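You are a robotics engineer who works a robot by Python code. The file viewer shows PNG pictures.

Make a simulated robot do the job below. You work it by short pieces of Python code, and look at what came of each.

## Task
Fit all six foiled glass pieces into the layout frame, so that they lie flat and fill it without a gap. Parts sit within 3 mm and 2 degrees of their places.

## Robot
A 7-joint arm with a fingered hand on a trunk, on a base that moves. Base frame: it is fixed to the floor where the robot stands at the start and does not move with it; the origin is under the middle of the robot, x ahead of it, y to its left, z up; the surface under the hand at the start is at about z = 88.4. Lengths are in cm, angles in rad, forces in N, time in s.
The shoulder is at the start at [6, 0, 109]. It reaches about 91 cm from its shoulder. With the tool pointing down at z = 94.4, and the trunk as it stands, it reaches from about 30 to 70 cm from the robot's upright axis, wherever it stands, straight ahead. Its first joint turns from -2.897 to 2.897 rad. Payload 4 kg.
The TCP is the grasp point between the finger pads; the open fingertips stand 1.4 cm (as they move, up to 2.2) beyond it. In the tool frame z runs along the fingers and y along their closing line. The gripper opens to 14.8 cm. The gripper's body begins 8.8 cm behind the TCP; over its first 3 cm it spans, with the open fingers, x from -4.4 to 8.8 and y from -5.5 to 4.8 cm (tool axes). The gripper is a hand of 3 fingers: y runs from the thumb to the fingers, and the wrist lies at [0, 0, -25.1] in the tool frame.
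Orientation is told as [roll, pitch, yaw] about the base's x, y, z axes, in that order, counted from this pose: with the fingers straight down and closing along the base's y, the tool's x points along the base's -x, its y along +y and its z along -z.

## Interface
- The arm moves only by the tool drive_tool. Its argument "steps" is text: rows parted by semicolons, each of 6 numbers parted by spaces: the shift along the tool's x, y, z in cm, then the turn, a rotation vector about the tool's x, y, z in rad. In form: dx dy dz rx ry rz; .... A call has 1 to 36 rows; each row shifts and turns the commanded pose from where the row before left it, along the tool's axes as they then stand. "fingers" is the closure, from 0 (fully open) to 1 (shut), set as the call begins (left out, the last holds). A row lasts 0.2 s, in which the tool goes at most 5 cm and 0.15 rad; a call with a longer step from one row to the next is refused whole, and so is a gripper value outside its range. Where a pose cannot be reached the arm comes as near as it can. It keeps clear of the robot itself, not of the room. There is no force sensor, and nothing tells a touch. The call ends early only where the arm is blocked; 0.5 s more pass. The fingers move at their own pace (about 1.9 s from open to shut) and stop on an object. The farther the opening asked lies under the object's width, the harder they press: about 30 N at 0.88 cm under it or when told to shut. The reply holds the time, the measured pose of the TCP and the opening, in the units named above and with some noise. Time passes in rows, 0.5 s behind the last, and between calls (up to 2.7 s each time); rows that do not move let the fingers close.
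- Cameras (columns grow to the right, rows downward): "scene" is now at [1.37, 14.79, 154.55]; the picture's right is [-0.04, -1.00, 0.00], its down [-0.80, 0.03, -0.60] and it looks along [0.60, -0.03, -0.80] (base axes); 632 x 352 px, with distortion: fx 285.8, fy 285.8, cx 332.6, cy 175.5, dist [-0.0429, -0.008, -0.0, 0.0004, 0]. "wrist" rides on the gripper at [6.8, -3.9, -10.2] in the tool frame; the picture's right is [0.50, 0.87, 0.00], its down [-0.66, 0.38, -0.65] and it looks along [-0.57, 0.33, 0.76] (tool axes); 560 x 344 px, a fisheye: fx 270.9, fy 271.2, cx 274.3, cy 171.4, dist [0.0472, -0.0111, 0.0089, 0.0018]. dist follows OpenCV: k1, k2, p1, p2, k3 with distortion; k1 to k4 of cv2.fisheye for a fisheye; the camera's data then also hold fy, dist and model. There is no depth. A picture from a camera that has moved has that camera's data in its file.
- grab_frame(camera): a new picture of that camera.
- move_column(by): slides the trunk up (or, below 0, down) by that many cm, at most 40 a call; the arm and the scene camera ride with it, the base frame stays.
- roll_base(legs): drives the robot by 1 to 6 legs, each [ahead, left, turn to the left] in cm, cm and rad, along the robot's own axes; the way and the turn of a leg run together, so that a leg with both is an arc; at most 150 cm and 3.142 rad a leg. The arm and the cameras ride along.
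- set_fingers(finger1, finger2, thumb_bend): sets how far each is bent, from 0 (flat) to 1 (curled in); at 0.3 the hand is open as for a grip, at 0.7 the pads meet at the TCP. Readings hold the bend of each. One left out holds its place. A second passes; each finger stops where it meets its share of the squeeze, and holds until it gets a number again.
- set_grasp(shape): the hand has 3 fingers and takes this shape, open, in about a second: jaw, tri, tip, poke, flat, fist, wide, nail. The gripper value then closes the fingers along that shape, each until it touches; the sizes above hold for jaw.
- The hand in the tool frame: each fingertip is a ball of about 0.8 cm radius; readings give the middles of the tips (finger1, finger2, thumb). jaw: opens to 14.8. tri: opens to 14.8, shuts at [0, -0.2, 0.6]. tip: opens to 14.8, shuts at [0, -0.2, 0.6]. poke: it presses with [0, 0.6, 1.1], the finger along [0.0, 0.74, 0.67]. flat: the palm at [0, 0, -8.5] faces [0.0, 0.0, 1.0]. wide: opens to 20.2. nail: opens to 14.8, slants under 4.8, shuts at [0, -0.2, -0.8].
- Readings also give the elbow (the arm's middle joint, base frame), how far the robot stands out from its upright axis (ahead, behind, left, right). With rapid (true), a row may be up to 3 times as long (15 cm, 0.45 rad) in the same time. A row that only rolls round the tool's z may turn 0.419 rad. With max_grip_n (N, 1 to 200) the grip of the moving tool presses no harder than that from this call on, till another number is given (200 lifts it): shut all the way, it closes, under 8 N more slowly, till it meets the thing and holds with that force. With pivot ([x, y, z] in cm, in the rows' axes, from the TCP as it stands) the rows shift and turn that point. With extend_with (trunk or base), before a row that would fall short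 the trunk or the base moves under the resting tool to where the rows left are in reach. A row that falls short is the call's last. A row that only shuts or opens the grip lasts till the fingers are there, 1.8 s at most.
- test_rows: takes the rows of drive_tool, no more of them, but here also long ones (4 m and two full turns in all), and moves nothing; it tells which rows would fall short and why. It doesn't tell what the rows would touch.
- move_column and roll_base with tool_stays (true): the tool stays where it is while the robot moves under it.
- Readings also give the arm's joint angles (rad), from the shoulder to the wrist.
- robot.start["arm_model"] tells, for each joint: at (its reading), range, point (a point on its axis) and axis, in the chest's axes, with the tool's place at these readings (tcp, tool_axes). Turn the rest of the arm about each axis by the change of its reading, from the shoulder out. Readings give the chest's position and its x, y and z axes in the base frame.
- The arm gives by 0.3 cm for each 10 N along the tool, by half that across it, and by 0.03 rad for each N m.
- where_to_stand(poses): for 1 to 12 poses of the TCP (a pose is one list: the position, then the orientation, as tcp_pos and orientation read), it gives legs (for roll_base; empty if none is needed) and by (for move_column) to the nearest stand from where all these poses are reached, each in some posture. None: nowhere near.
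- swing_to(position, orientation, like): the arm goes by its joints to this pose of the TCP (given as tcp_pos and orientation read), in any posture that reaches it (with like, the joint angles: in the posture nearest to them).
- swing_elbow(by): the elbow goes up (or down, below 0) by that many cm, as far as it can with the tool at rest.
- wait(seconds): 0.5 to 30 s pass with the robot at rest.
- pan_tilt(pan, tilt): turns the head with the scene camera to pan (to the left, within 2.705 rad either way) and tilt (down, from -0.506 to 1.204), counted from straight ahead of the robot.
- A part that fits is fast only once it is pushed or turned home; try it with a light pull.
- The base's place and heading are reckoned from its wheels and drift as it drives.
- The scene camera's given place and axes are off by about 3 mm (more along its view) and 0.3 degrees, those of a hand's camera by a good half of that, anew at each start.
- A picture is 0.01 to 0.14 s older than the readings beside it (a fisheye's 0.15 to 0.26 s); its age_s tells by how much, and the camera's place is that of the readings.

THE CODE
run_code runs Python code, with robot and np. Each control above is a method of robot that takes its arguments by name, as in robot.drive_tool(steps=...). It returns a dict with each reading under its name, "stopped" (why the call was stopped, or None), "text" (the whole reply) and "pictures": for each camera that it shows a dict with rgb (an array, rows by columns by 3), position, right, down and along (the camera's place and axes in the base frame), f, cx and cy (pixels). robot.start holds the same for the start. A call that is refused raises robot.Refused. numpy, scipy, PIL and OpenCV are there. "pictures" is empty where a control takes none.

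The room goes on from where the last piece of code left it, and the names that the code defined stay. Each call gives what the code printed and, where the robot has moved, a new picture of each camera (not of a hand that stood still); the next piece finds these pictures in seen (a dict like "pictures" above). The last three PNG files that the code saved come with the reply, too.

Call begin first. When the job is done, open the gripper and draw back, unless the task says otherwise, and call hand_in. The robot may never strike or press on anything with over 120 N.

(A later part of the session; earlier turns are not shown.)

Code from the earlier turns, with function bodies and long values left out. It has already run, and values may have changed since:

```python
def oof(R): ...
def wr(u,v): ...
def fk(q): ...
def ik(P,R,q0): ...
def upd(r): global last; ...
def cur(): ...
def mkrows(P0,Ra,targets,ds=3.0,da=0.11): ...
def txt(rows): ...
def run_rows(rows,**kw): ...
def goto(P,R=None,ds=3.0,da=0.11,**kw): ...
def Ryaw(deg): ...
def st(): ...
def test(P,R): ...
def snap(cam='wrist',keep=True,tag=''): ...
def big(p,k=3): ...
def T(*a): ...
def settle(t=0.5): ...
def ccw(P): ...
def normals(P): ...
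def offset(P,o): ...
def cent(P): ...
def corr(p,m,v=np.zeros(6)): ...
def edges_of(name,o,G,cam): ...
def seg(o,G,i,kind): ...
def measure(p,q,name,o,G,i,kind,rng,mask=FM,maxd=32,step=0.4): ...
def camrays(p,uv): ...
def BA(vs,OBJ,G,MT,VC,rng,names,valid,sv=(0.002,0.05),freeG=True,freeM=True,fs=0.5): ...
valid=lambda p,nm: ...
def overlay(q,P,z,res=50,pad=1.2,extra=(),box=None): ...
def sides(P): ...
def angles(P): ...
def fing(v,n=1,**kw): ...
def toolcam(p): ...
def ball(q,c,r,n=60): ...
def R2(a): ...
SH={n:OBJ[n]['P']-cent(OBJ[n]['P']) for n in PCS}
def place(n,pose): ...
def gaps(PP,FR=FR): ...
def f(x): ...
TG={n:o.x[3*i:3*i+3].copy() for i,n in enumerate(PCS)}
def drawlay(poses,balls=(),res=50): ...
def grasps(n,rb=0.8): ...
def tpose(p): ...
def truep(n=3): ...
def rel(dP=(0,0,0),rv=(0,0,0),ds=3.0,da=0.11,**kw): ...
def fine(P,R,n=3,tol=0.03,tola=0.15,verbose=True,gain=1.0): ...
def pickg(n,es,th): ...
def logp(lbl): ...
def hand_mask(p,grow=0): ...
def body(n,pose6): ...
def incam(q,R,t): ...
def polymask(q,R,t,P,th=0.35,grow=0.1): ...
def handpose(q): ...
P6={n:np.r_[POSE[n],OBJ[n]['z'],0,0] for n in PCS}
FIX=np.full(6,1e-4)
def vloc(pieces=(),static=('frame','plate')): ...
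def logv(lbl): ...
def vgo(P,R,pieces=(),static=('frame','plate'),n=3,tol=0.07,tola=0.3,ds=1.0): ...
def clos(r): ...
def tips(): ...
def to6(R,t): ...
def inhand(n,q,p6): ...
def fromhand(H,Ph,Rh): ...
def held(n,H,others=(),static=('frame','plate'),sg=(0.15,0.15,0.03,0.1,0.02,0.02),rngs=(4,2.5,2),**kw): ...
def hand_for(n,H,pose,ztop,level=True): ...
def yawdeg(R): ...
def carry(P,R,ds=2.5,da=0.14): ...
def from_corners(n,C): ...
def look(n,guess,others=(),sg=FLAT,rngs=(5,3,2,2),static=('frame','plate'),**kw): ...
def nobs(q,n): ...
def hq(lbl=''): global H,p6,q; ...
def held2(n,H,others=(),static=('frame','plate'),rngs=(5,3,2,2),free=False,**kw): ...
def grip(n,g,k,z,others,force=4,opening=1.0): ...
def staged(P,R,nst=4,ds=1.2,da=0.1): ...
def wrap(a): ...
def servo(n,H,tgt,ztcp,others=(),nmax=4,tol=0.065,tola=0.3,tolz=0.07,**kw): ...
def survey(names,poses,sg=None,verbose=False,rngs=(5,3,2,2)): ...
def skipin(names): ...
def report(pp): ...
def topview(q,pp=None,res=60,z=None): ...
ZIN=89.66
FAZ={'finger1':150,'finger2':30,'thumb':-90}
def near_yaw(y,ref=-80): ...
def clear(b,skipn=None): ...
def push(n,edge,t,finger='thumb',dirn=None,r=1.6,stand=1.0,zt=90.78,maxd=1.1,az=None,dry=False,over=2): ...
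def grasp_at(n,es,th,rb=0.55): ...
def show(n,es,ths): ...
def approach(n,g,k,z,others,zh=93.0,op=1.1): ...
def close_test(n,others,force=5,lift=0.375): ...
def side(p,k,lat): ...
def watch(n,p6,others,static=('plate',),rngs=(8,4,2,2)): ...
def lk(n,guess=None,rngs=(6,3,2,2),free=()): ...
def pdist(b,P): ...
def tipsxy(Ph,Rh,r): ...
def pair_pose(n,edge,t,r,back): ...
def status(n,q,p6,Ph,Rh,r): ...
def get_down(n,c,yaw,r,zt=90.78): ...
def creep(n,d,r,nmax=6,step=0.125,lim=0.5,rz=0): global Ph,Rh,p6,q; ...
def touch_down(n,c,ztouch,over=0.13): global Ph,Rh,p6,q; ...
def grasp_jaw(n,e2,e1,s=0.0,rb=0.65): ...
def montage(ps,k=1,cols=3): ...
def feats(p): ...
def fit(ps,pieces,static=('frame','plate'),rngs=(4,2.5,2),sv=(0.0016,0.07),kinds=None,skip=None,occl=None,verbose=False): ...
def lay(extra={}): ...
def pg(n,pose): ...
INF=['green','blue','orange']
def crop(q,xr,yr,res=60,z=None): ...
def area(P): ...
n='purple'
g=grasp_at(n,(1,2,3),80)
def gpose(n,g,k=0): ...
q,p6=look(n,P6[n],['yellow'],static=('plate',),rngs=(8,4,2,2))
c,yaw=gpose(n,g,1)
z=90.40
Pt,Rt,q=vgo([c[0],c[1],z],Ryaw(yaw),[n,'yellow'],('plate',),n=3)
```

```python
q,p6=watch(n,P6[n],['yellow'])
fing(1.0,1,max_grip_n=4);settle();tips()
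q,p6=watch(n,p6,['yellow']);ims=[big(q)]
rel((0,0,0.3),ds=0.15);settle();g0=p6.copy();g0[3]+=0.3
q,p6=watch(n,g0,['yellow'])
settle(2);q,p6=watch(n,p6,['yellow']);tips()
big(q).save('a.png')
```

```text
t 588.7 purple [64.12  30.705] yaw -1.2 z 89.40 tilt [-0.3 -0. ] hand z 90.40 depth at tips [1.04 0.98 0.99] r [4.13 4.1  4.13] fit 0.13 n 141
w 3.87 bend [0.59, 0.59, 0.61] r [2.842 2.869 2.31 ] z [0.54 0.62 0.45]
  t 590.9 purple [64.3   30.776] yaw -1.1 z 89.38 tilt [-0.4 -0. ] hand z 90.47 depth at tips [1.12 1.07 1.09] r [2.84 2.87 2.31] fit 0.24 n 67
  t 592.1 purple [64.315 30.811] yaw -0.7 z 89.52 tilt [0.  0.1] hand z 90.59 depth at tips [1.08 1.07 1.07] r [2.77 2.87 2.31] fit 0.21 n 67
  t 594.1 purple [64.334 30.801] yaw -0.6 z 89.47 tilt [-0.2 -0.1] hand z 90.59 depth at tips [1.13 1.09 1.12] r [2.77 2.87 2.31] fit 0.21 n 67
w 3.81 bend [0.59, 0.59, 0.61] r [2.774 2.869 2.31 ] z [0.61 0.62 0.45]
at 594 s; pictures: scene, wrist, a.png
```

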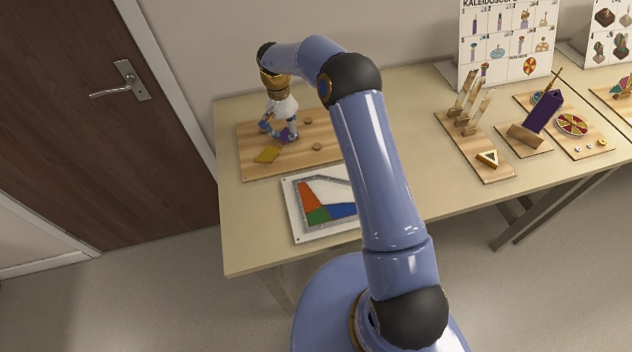

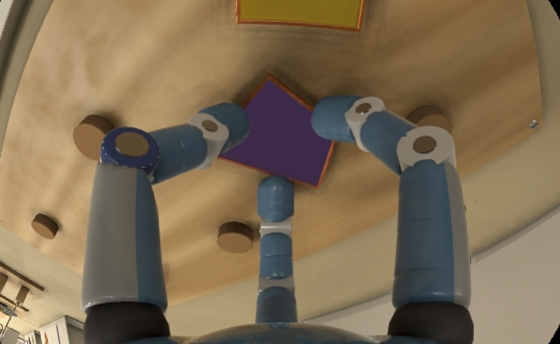

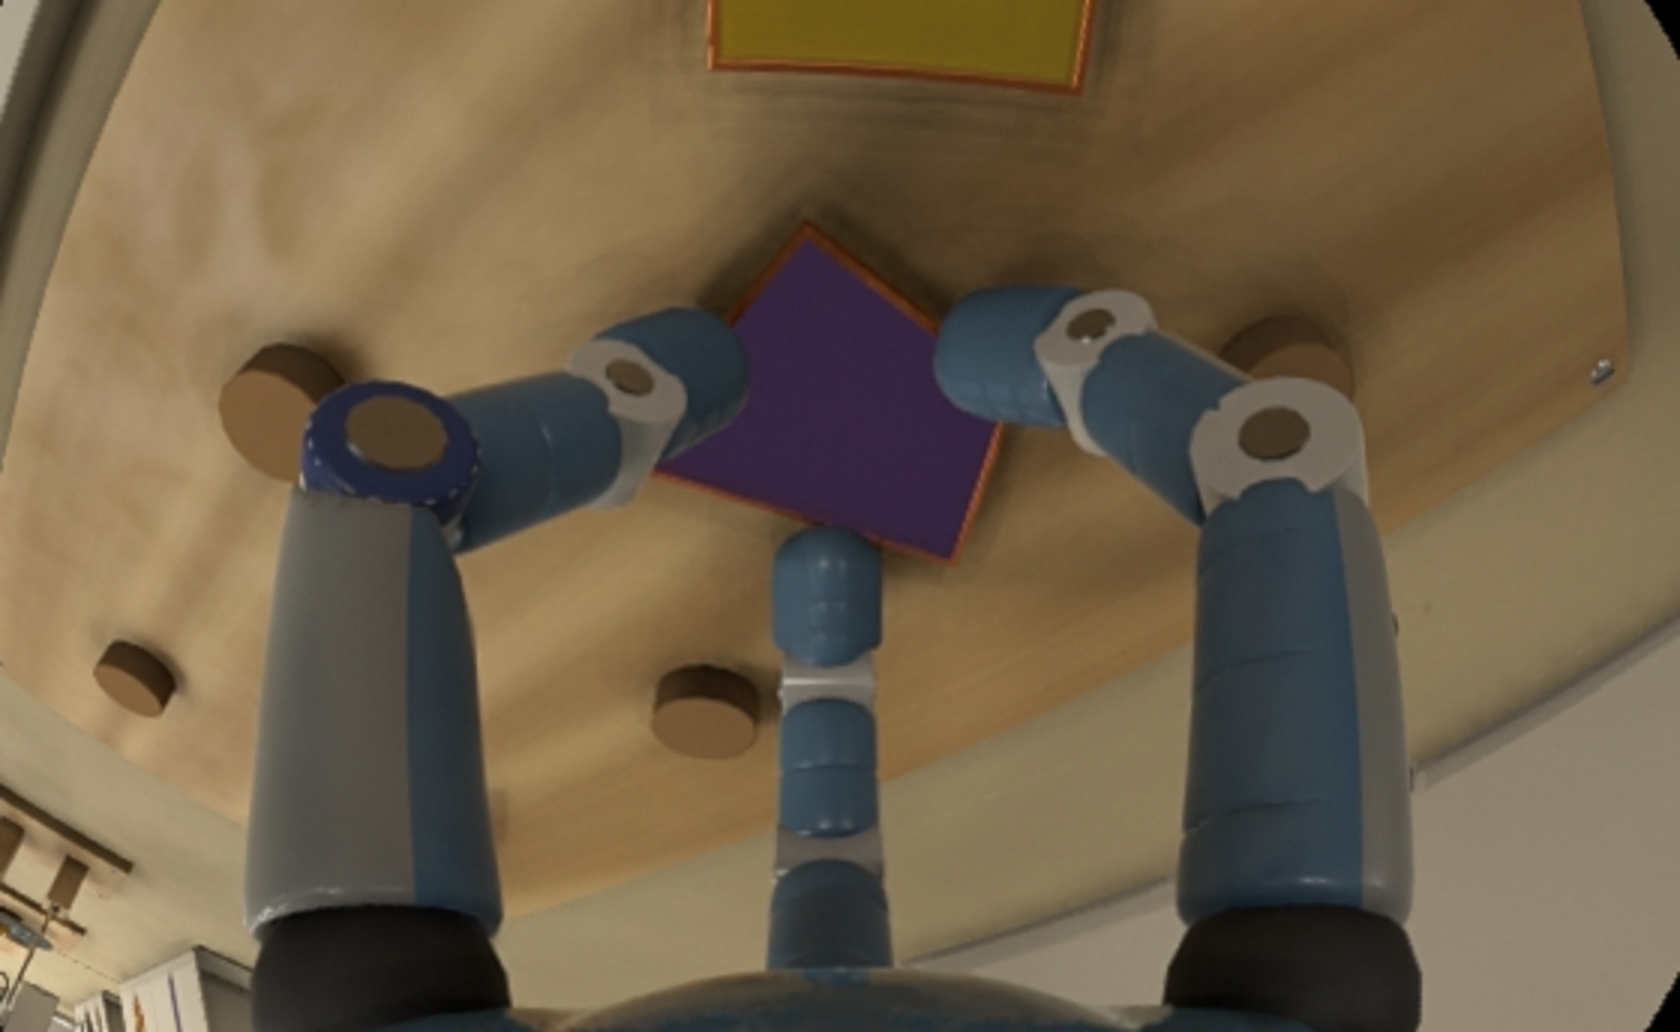

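```python
rel((0,0,0.4),ds=0.15);settle();g0=p6.copy();g0[3]+=0.4
q,p6=watch(n,g0,['yellow'])
for i in range(2):
    settle(3);q,p6=watch(n,p6,['yellow'])
tips()
big(q).save('a.png')
```

```text
t 595.4 purple [64.358 30.766] yaw -0.5 z 89.92 tilt [-0.6 -0.5] hand z 91.09 depth at tips [1.2  1.13 1.18] r [2.77 2.87 2.31] fit 0.16 n 65
  t 598.4 purple [64.352 30.763] yaw -0.5 z 89.92 tilt [-0.5 -0.5] hand z 91.09 depth at tips [1.2  1.13 1.18] r [2.77 2.87 2.31] fit 0.18 n 65
  t 601.4 purple [64.352 30.764] yaw -0.5 z 89.92 tilt [-0.6 -0.6] hand z 91.09 depth at tips [1.21 1.13 1.19] r [2.77 2.87 2.31] fit 0.15 n 65
w 3.81 bend [0.59, 0.59, 0.61] r [2.774 2.869 2.31 ] z [0.61 0.62 0.45]
at 601 s; pictures: scene, wrist, a.png
```

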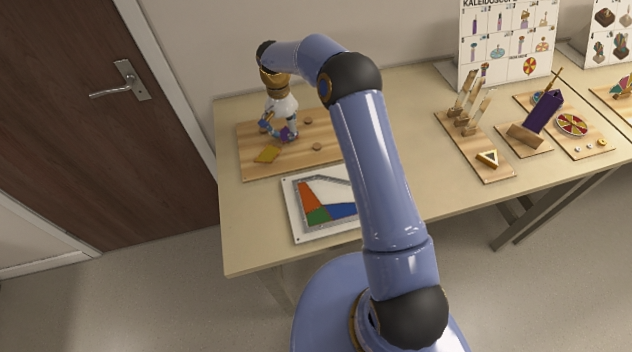

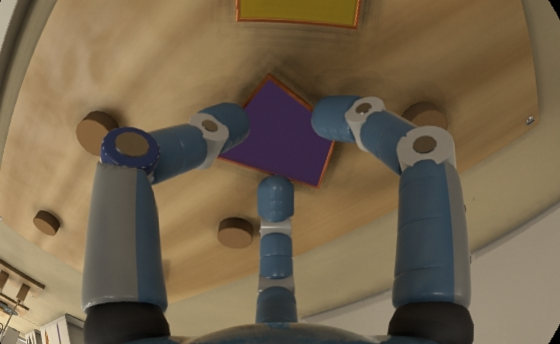

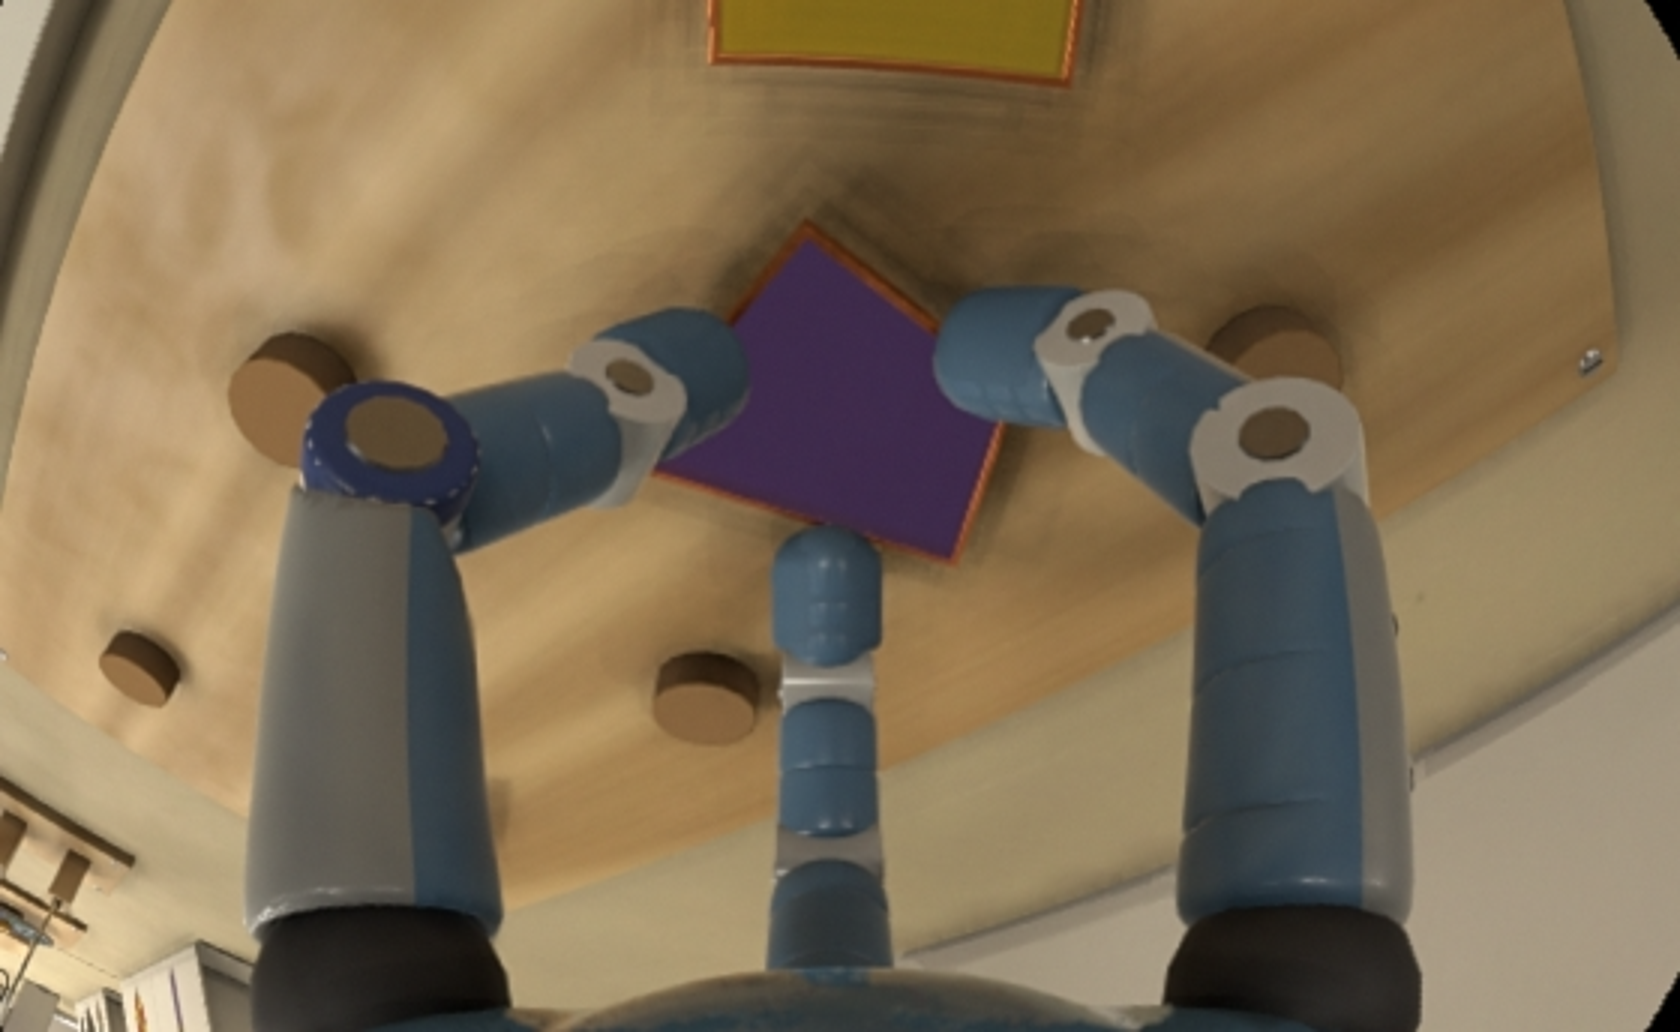

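```python
pa=p6.copy();pa[3]=handpose(q)[0][2]-1.15;pa[4:]=0;H=inhand(n,q,pa)
q,p6,H=held2(n,H,['yellow'],('plate',))
# release pose: 0.9 cm out of its corner, midway between blue and the rail
def gp(pose):
    d={m:place(m,P6[m][:3]) for m in INF};d[n]=place(n,pose)
    return {k:np.round(v,2) for k,v in gaps(d) if n in k}
print(gp(TG[n]))
for back in (0.6,0.9,1.2):
    u=np.array([np.cos(np.radians(66.8)),np.sin(np.radians(66.8))])
    t=TG[n].copy();t[:2]+=u*back;print(back,t,gp(t))
rel((0,0,92.1-cur()[0][2]),ds=0.4);settle()
Pg,Rg=hand_for(n,H,t,91.0,level=False);print(Pg,yawdeg(Rg))
```

```text
t 601.4 purple [64.344 30.766] yaw -0.67 z 89.93 | hand [64.087 30.793 91.083] [  0.08   0.16 -71.05] | moved in hand [ 0.005 -0.007] 0.16 fit 0.15/0.12 n 67 w 3.81
{('purple', 'wall1'): array([0.14, 0.13]), ('purple', 'wall2'): array([0.13, 0.12]), ('blue', 'purple'): array([0.09, 0.1 ])}
0.6 [38.004 18.544 -2.305] {('purple', 'wall1'): array([0.7 , 0.69]), ('purple', 'wall2'): array([0.22, 0.21]), ('blue', 'purple'): array([0.18, 0.19])}
0.9 [38.123 18.82  -2.305] {('purple', 'wall1'): array([0.97, 0.97]), ('purple', 'wall2'): array([0.26, 0.26]), ('blue', 'purple'): array([0.23, 0.24])}
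1.2 [38.241 19.095 -2.305] {('purple', 'wall1'): array([1.25, 1.24]), ('purple', 'wall2'): array([0.31, 0.3 ]), ('blue', 'purple'): array([0.27, 0.28])}
[38.434 19.268 92.15 ] -202.4526480858782
at 603 s; pictures: scene, wrist
```

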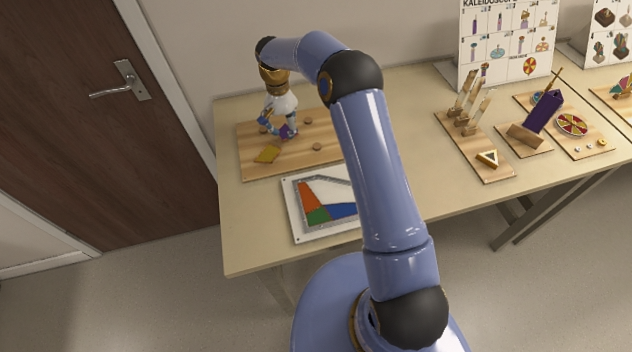

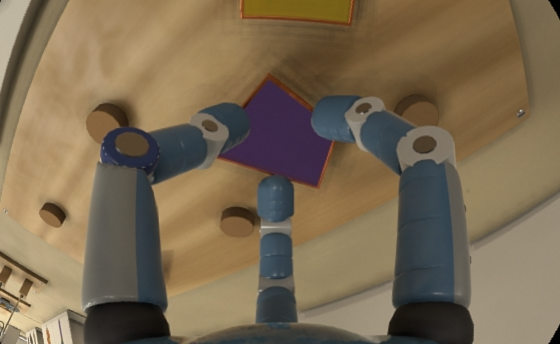

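```python
tgt=TG[n].copy();tgt[:2]+=u*1.0
Pg,Rg=hand_for(n,H,tgt,91.0,level=False)
ok=staged(Pg,Rg,nst=6);print(ok);settle()
q,p6,H1=held2(n,H,INF,skip=skipin(INF));big(q).save('a.png')
```

```text
stage 1 [59.78, 28.84, 92.19] w 3.81
   stage 2 [55.44, 26.85, 92.26] w 3.82
   stage 3 [51.4, 25.03, 92.06] w 3.82
   stage 4 [46.76, 23.06, 92.22] w 3.82
   stage 5 [42.73, 20.93, 92.18] w 3.81
   stage 6 [38.45, 19.01, 92.14] w 3.81
True
  t 610.7 purple [38.226 18.935] yaw -131.04 z 90.94 | hand [38.41  19.124 92.089] [ -0.06   0.02 157.99] | moved in hand [0.013 0.013] -0.58 fit 0.17/0.15 n 63 w 3.81
at 611 s; pictures: scene, wrist, a.png
```

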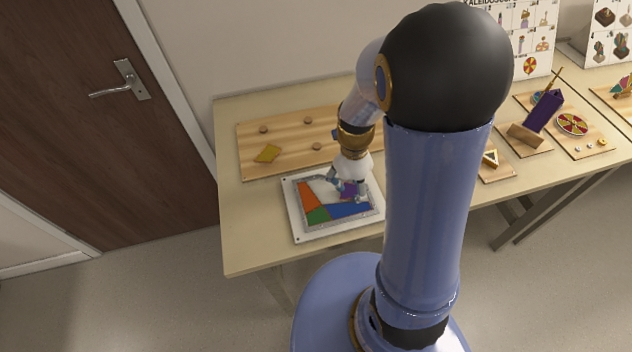

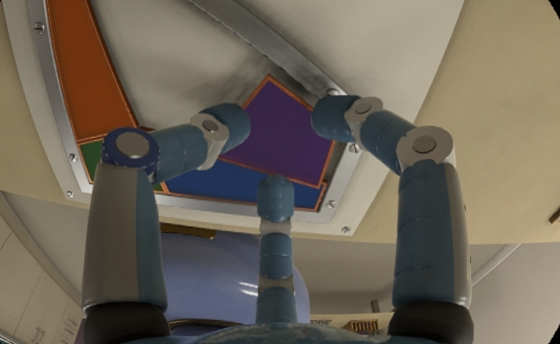

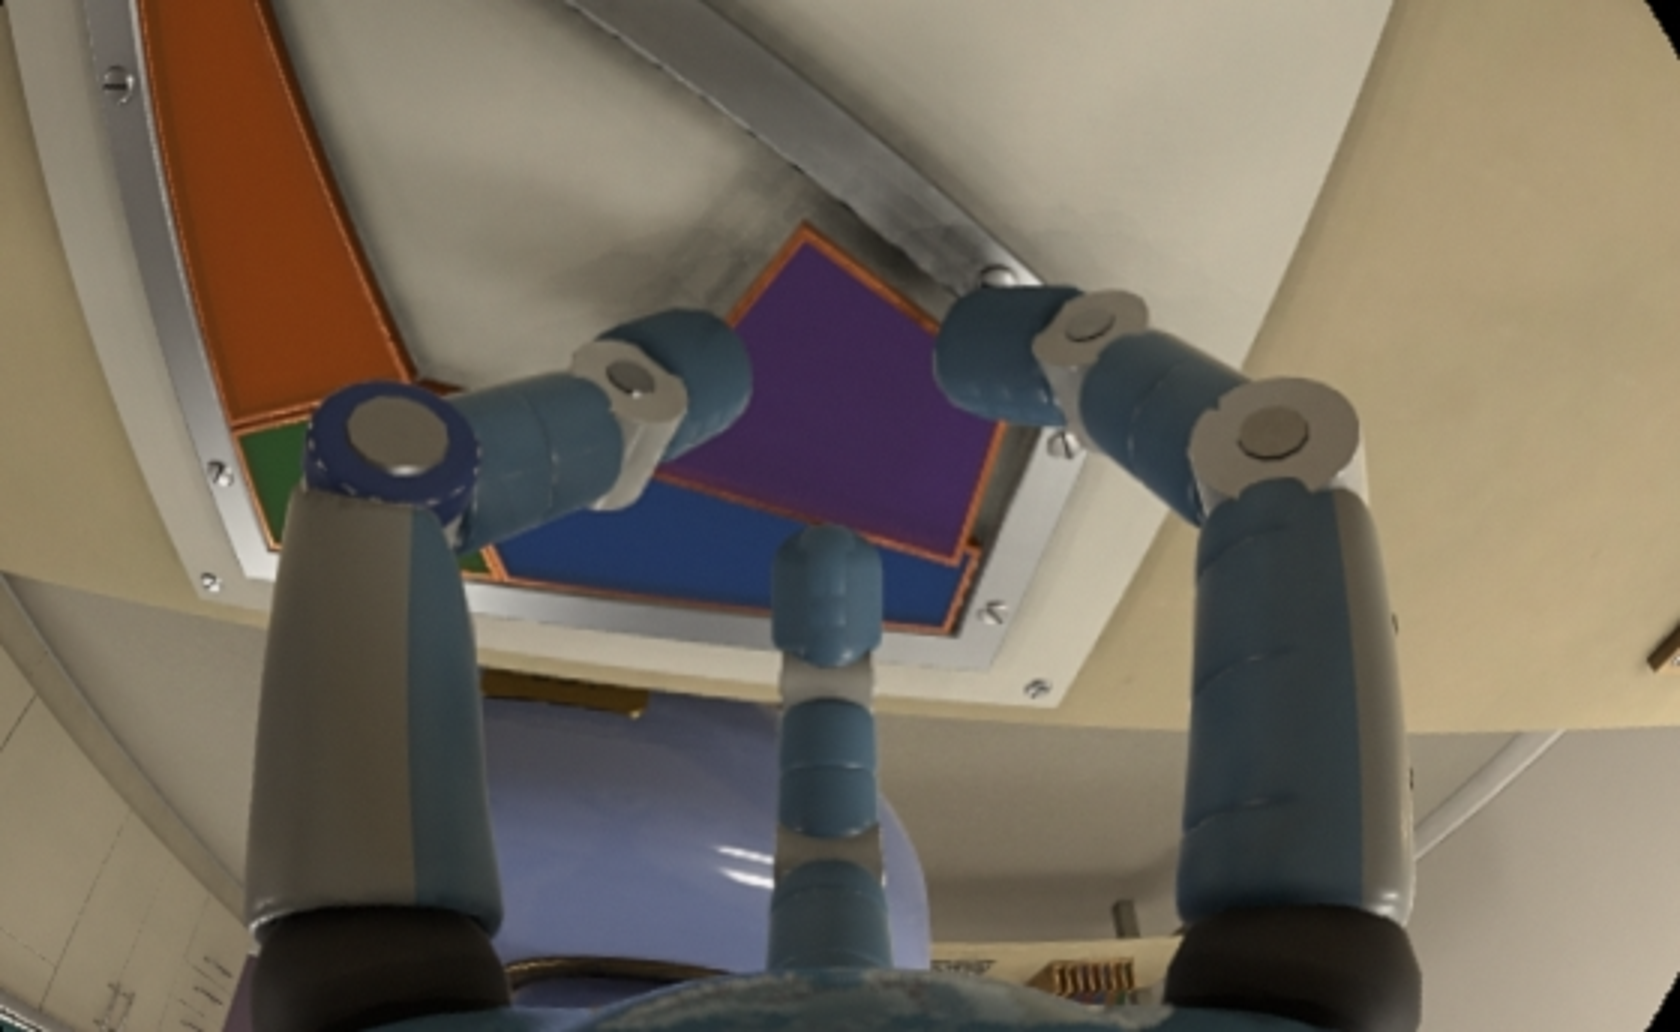

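```python
q,p6,H1=servo(n,H,tgt,91.6,INF,nmax=2,skip=skipin(INF))
q,p6,H1=servo(n,H,tgt,91.28,INF,nmax=3,skip=skipin(INF));print(gp(p6[:3]));tips()
big(q).save('a.png')
```

```text
t 611.2 purple [38.227 18.934] yaw -131.03 z 90.93 | hand [38.41  19.123 92.084] [ -0.06   0.01 158.01] | moved in hand [0.014 0.012] -0.58 fit 0.17/0.18 n 63 w 3.81
     err [-0.065 -0.022] -1.04 deg, z -0.48
  t 612.3 purple [38.14  18.897] yaw -132.39 z 90.51 | hand [38.324 19.084 91.661] [  0.06   0.21 156.68] | moved in hand [0.013 0.011] -0.54 fit 0.17/0.14 n 65 w 3.81
     err [0.022 0.015] 0.32 deg, z -0.06
  t 613.1 purple [38.148 18.899] yaw -132.40 z 90.52 | hand [38.333 19.086 91.669] [  0.06   0.22 156.68] | moved in hand [0.012 0.011] -0.53 fit 0.17/0.14 n 64 w 3.81
     err [0.014 0.012] 0.33 deg, z -0.07
  t 613.6 purple [38.147 18.898] yaw -132.40 z 90.52 | hand [38.333 19.085 91.668] [  0.06   0.21 156.68] | moved in hand [0.012 0.011] -0.53 fit 0.18/0.15 n 64 w 3.81
     err [0.015 0.014] 0.34 deg, z -0.39
  t 614.8 purple [38.137 18.949] yaw -132.05 z 90.08 | hand [38.343 19.128 91.234] [ -0.05   0.22 157.27] | moved in hand [-0.012  0.013] -0.30 fit 0.19/0.17 n 65 w 3.81
     err [ 0.025 -0.038] -0.02 deg, z 0.05
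{('purple', 'wall1'): array([1.1, 1.1]), ('purple', 'wall2'): array([0.32, 0.31]), ('blue', 'purple'): array([0.21, 0.22])}
w 3.81 bend [0.59, 0.59, 0.61] r [2.774 2.869 2.31 ] z [0.61 0.62 0.45]
at 615 s; pictures: scene, wrist, a.png
```

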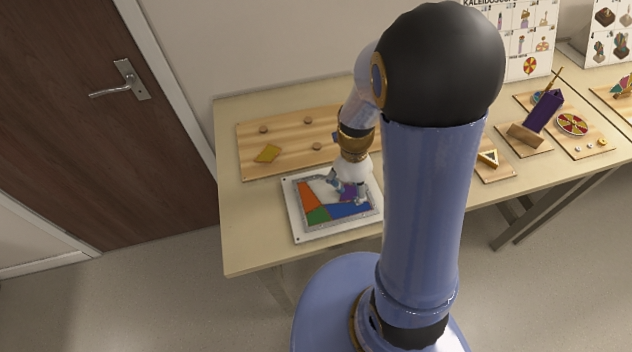

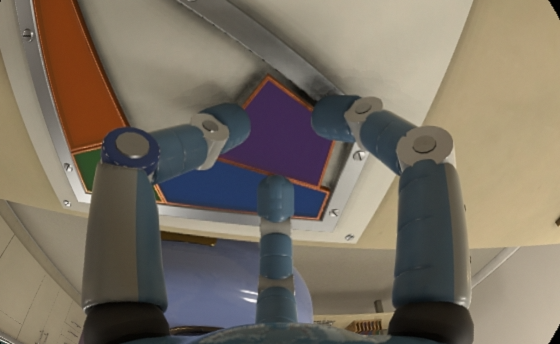

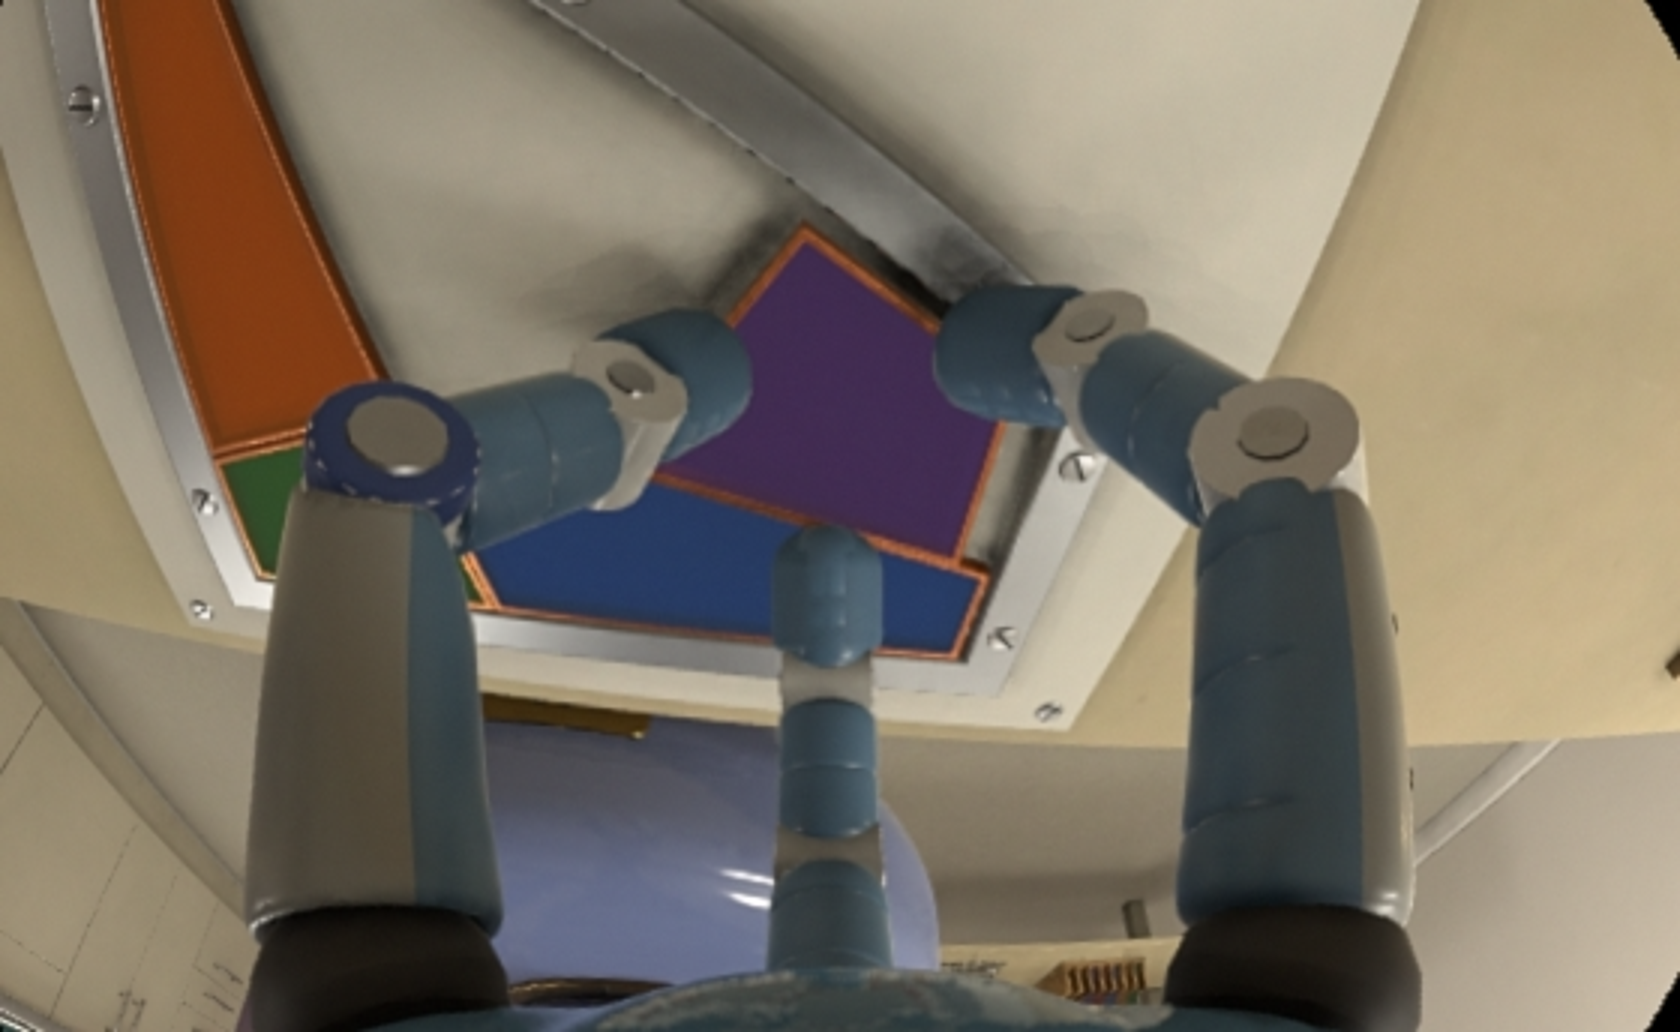

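```python
prel=p6.copy()
fing(clos(3.7),2);settle();tips()
rel((0,0,1.5),ds=0.5);settle()
P6[n]=np.r_[prel[:3],ZIN,0,0]
p=snap(keep=False);dd={n:(P6[n],np.array([0.4,0.4,0.08,0.15,0.04,0.04]))};dd.update({m:(P6[m],FIX) for m in INF})
qs,pp,m=fit([p],dd,skip=skipin(INF),rngs=(6,3,2,2));q=qs[0];p6=pp[n];print(p6,np.degrees(p6[2]),np.degrees(p6[4:]),m,nobs(q,n));print(gp(p6[:3]))
big(q).save('a.png')
```

```text
w 5.8 bend [0.55, 0.55, 0.54] r [3.763 3.653 3.66 ] z [0.58 0.62 0.55]
[38.102 18.959 -2.302 89.667  0.011  0.002] -131.88762815766182 [0.647 0.142] 0.087893878194143 {(0, 'in'): 10, (0, 'top'): 11, (1, 'in'): 13, (1, 'bot'): 14, (2, 'in'): 11, (2, 'bot'): 12, (3, 'in'): 23}
{('purple', 'wall1'): array([1.1 , 1.11]), ('purple', 'wall2'): array([0.35, 0.36]), ('blue', 'purple'): array([0.16, 0.19])}
at 618 s; pictures: scene, wrist, a.png
```

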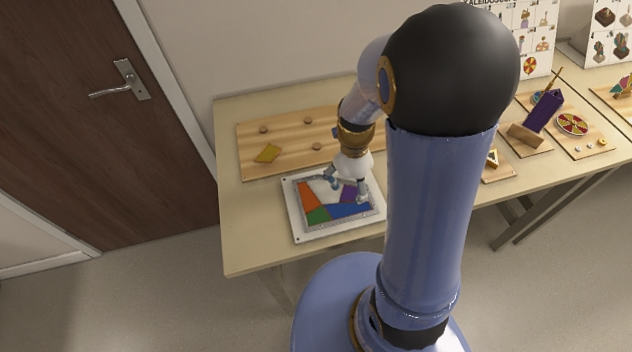

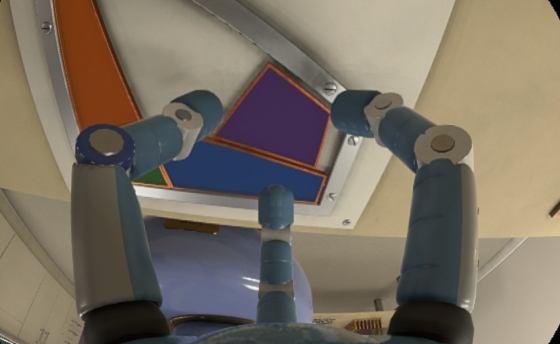

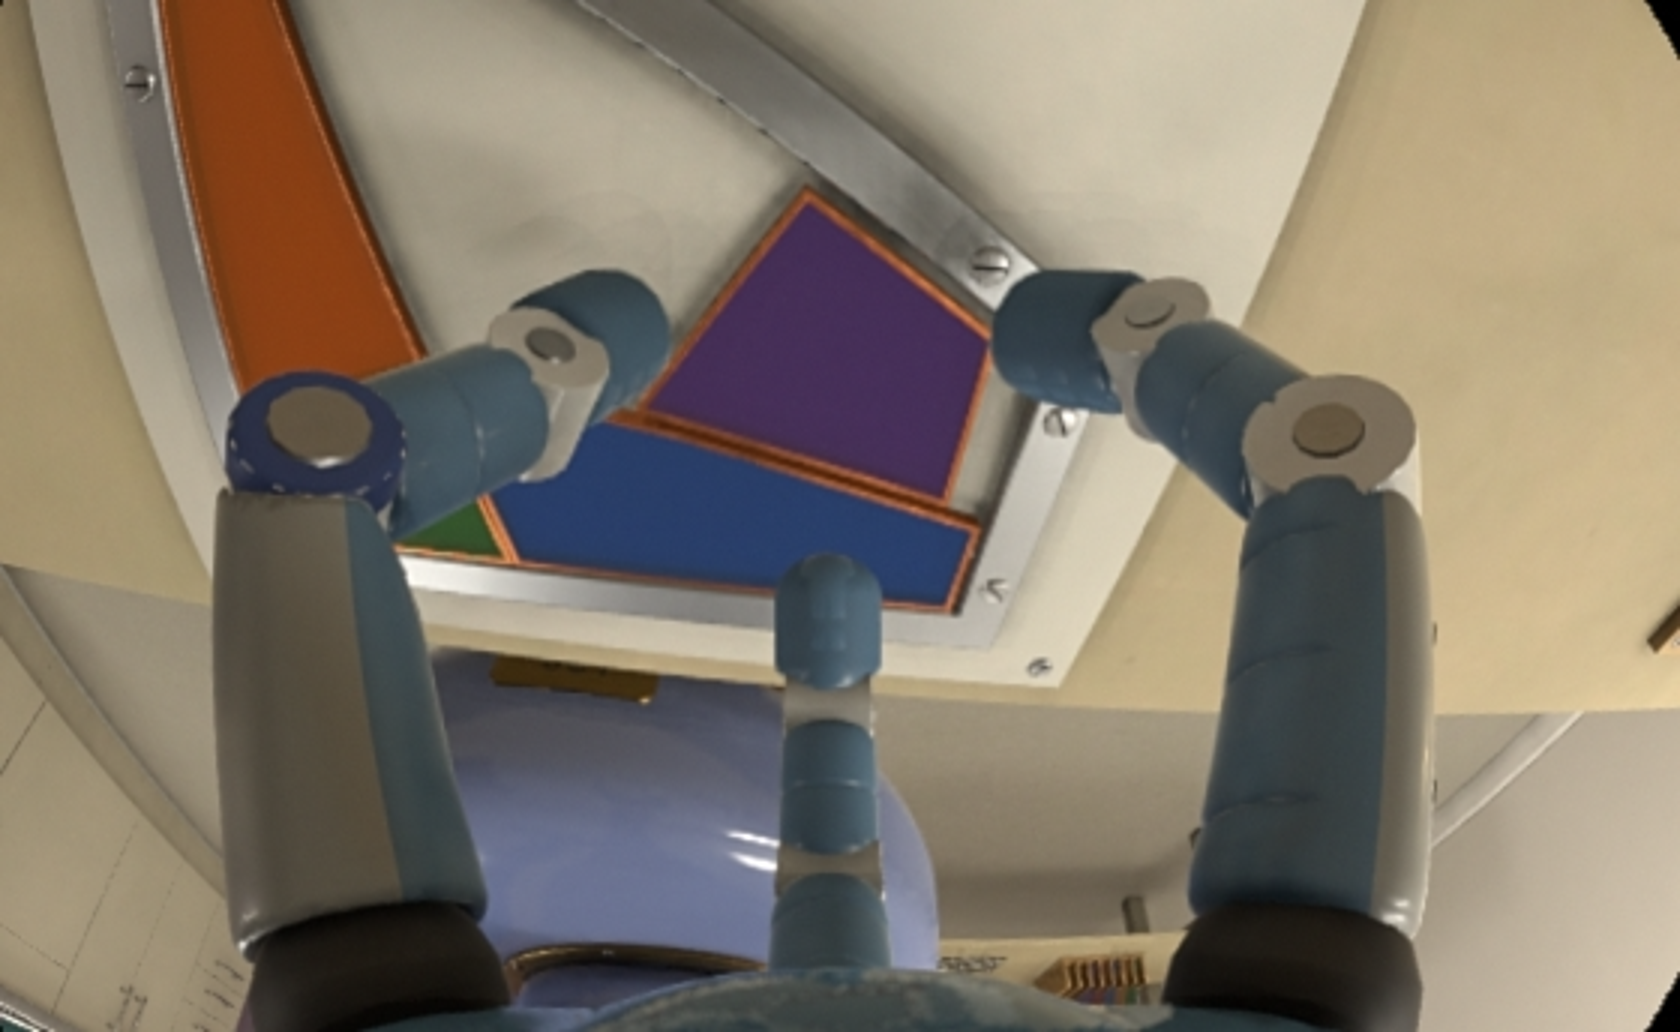

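```python
P6[n]=np.r_[p6[:3],ZIN,0,0]
if n not in INF: INF.append(n)
print(FAZ)
r=1.4
c,yaw,nn=pair_pose(n,2,0.52,r,'finger2' if 'finger2' in FAZ else 1);print(c,yaw,nn)
c2=c+nn*0.45
q,p6,Ph,Rh=get_down(n,c2,yaw,r);big(q).save('a.png')
```

```text
{'finger1': 150, 'finger2': 30, 'thumb': -90}
[39.756 22.5  ] 29.189967788080253 [0.512 0.859]
room [0.92 3.02 0.92]
w 1.2 bend [0.67, 0.67, 0.67] r [1.404 1.376 1.42 ] z [0.53 0.59 0.58]
   tips-piece [0.99 3.09 0.98] z 90.77 off [0.33 0.96] 0.45 deg n 53 wall1 1.08/1.11 wall2 0.34/0.37 blue 0.14/0.20
at 630 s; pictures: scene, wrist, a.png
```

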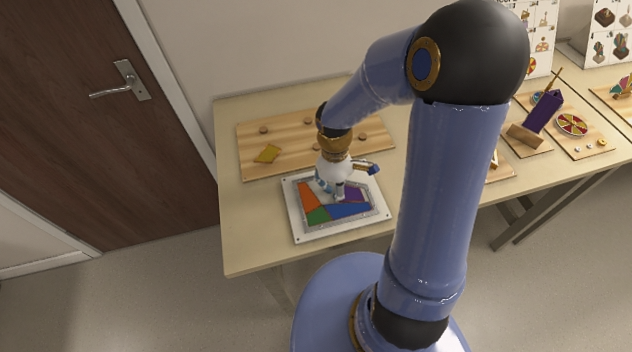

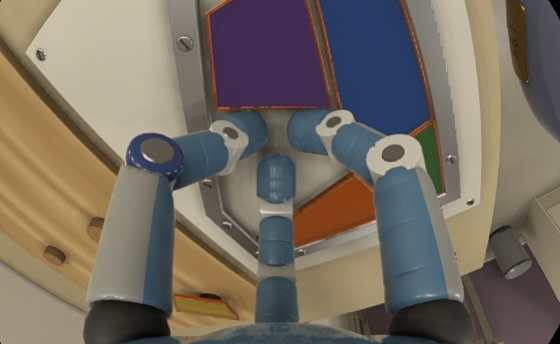

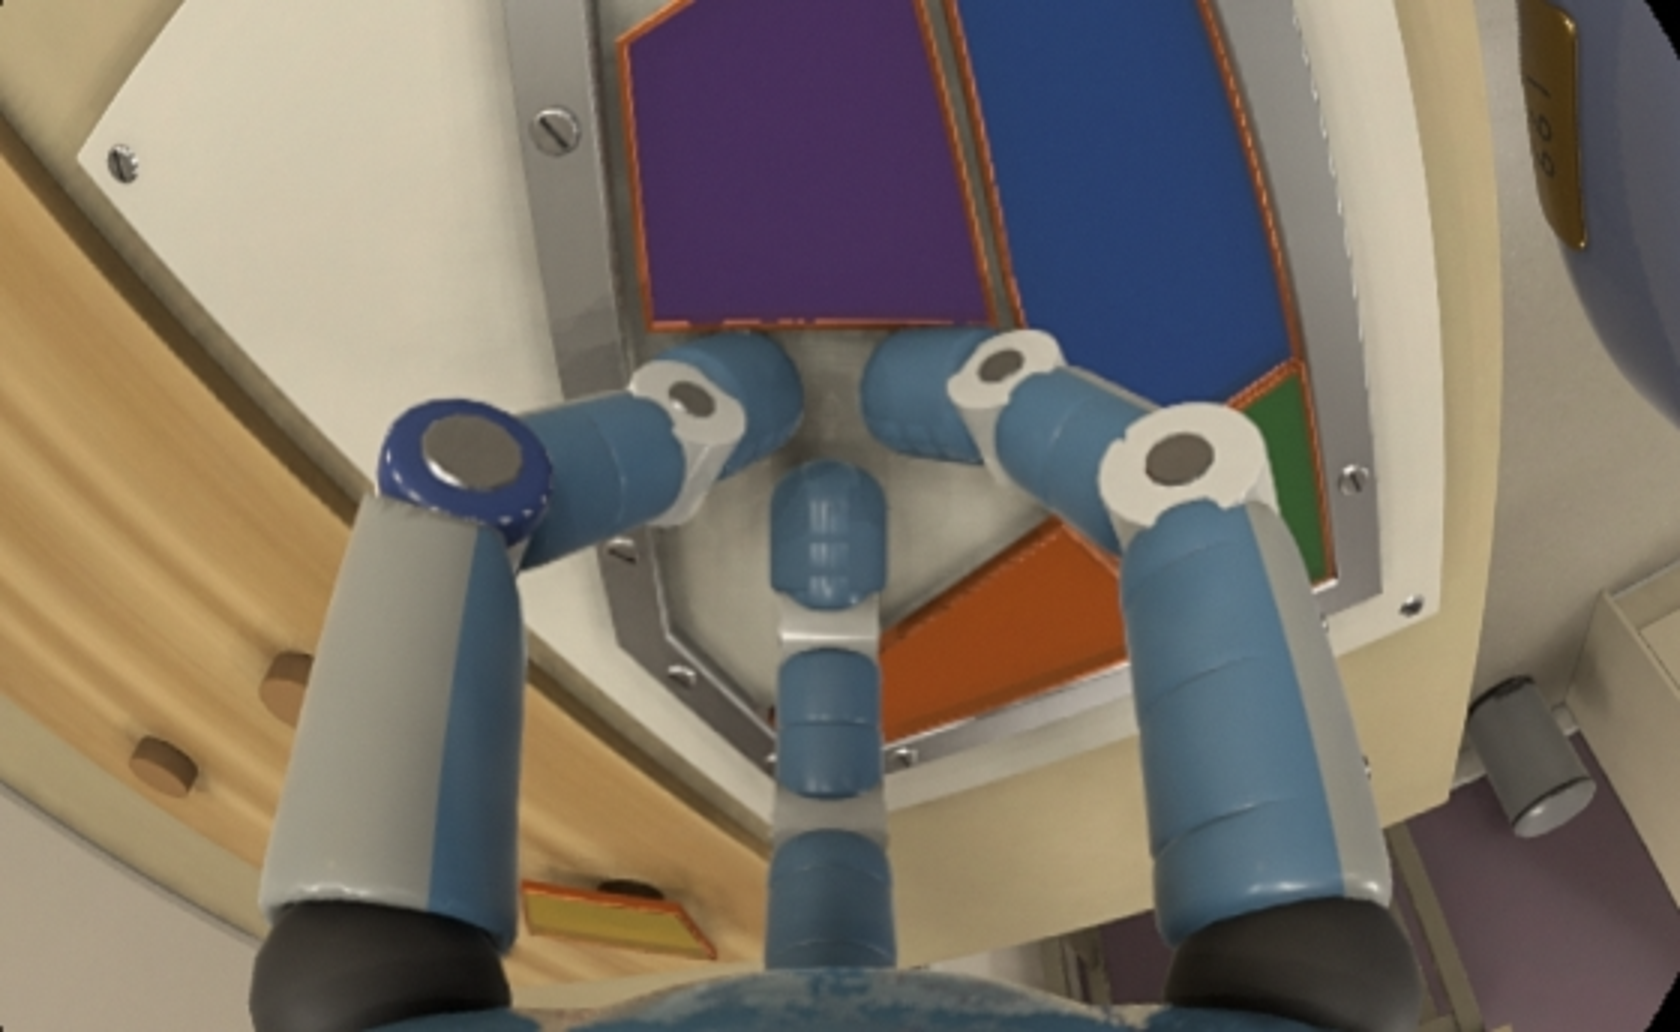

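```python
def dirv(a): return np.array([np.cos(np.radians(a)),np.sin(np.radians(a))])
rel(np.r_[dirv(240)*0.4,0],ds=0.2);q,p6,Ph,Rh=lk(n,p6);status(n,q,p6,Ph,Rh,r)
for i in range(3):
    rel(np.r_[dirv(258)*0.25,0],ds=0.125);g0=p6.copy();g0[:2]+=dirv(258)*0.2
    q,p6,Ph,Rh=lk(n,g0);status(n,q,p6,Ph,Rh,r);P6[n][:3]=p6[:3]
big(q).save('a.png')
```

```text
tips-piece [0.64 2.73 0.62] z 90.75 off [0.26 0.88] 0.47 deg n 41 wall1 1.01/1.03 wall2 0.35/0.39 blue 0.09/0.16
   tips-piece [0.6  2.7  0.59] z 90.81 off [0.17 0.69] 0.40 deg n 42 wall1 0.81/0.83 wall2 0.33/0.36 blue 0.06/0.12
   tips-piece [0.62 2.71 0.61] z 90.78 off [0.08 0.54] 0.47 deg n 41 wall1 0.66/0.68 wall2 0.32/0.36 blue 0.01/0.07
   tips-piece [0.64 2.73 0.62] z 90.76 off [-0.03  0.32] 0.76 deg n 41 wall1 0.42/0.47 wall2 0.30/0.35 blue -0.06/0.04
at 635 s; pictures: scene, wrist, a.png
```

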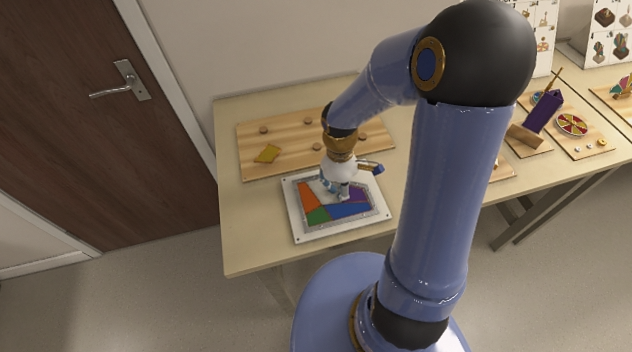

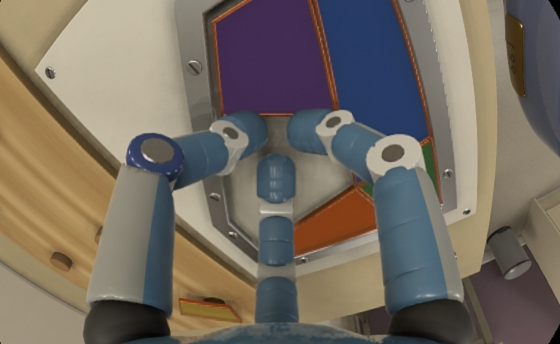

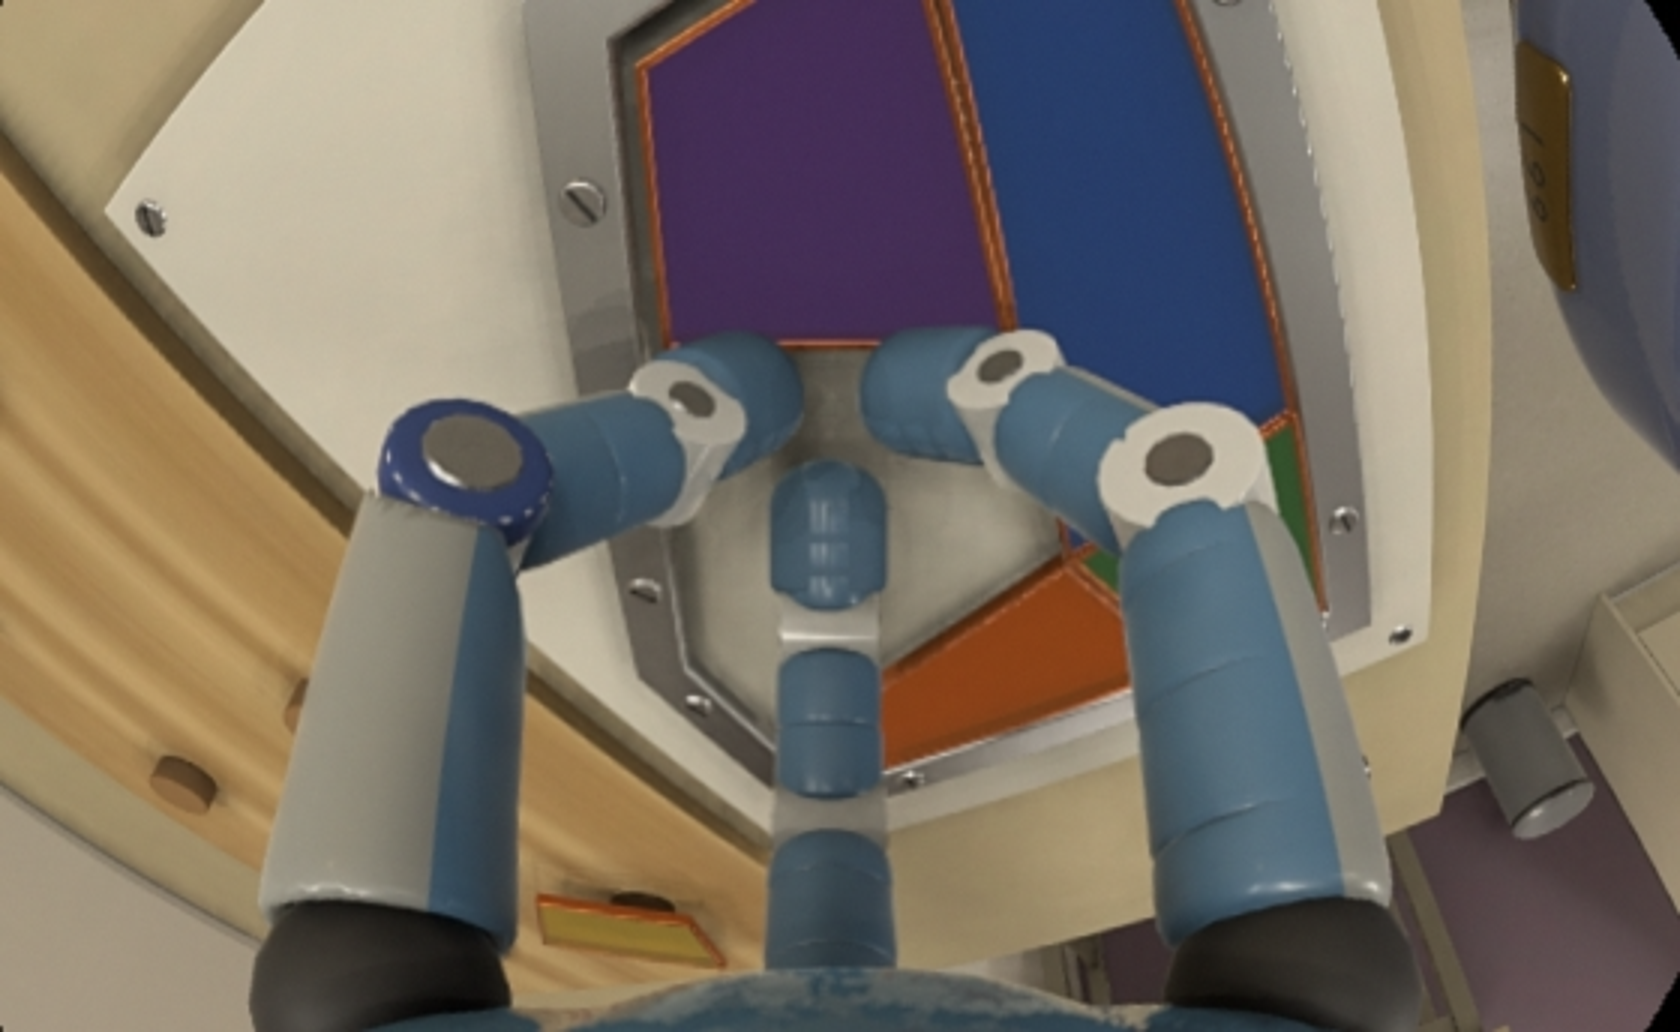

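```python
print(Ph,[round(clear(b,n),2) for b in tipsxy(Ph,Rh,r)])
creep(n,dirv(285),r,nmax=4,step=0.125,rz=-0.5)
print(Ph)
big(q).save('a.png')
```

```text
[39.681 21.829 90.764] [1.86, np.float64(3.06), np.float64(1.81)]
   tips-piece [0.67 2.74 0.62] z 90.74 off [-0.06  0.26] 0.62 deg n 40 wall1 0.37/0.40 wall2 0.30/0.34 blue -0.07/0.01
   tips-piece [0.61 2.7  0.59] z 90.82 off [-0.08  0.22] 0.32 deg n 42 wall1 0.34/0.35 wall2 0.30/0.32 blue -0.06/-0.02
   tips-piece [0.61 2.71 0.61] z 90.79 off [-0.13  0.15] -0.20 deg n 40 wall1 0.29/0.27 wall2 0.32/0.30 blue -0.06/-0.07
   tips-piece [0.63 2.73 0.62] z 90.77 off [-0.17  0.03] -0.15 deg n 41 wall1 0.17/0.15 wall2 0.29/0.27 blue -0.07/-0.08
[39.866 21.342 90.769]
at 639 s; pictures: scene, wrist, a.png
```

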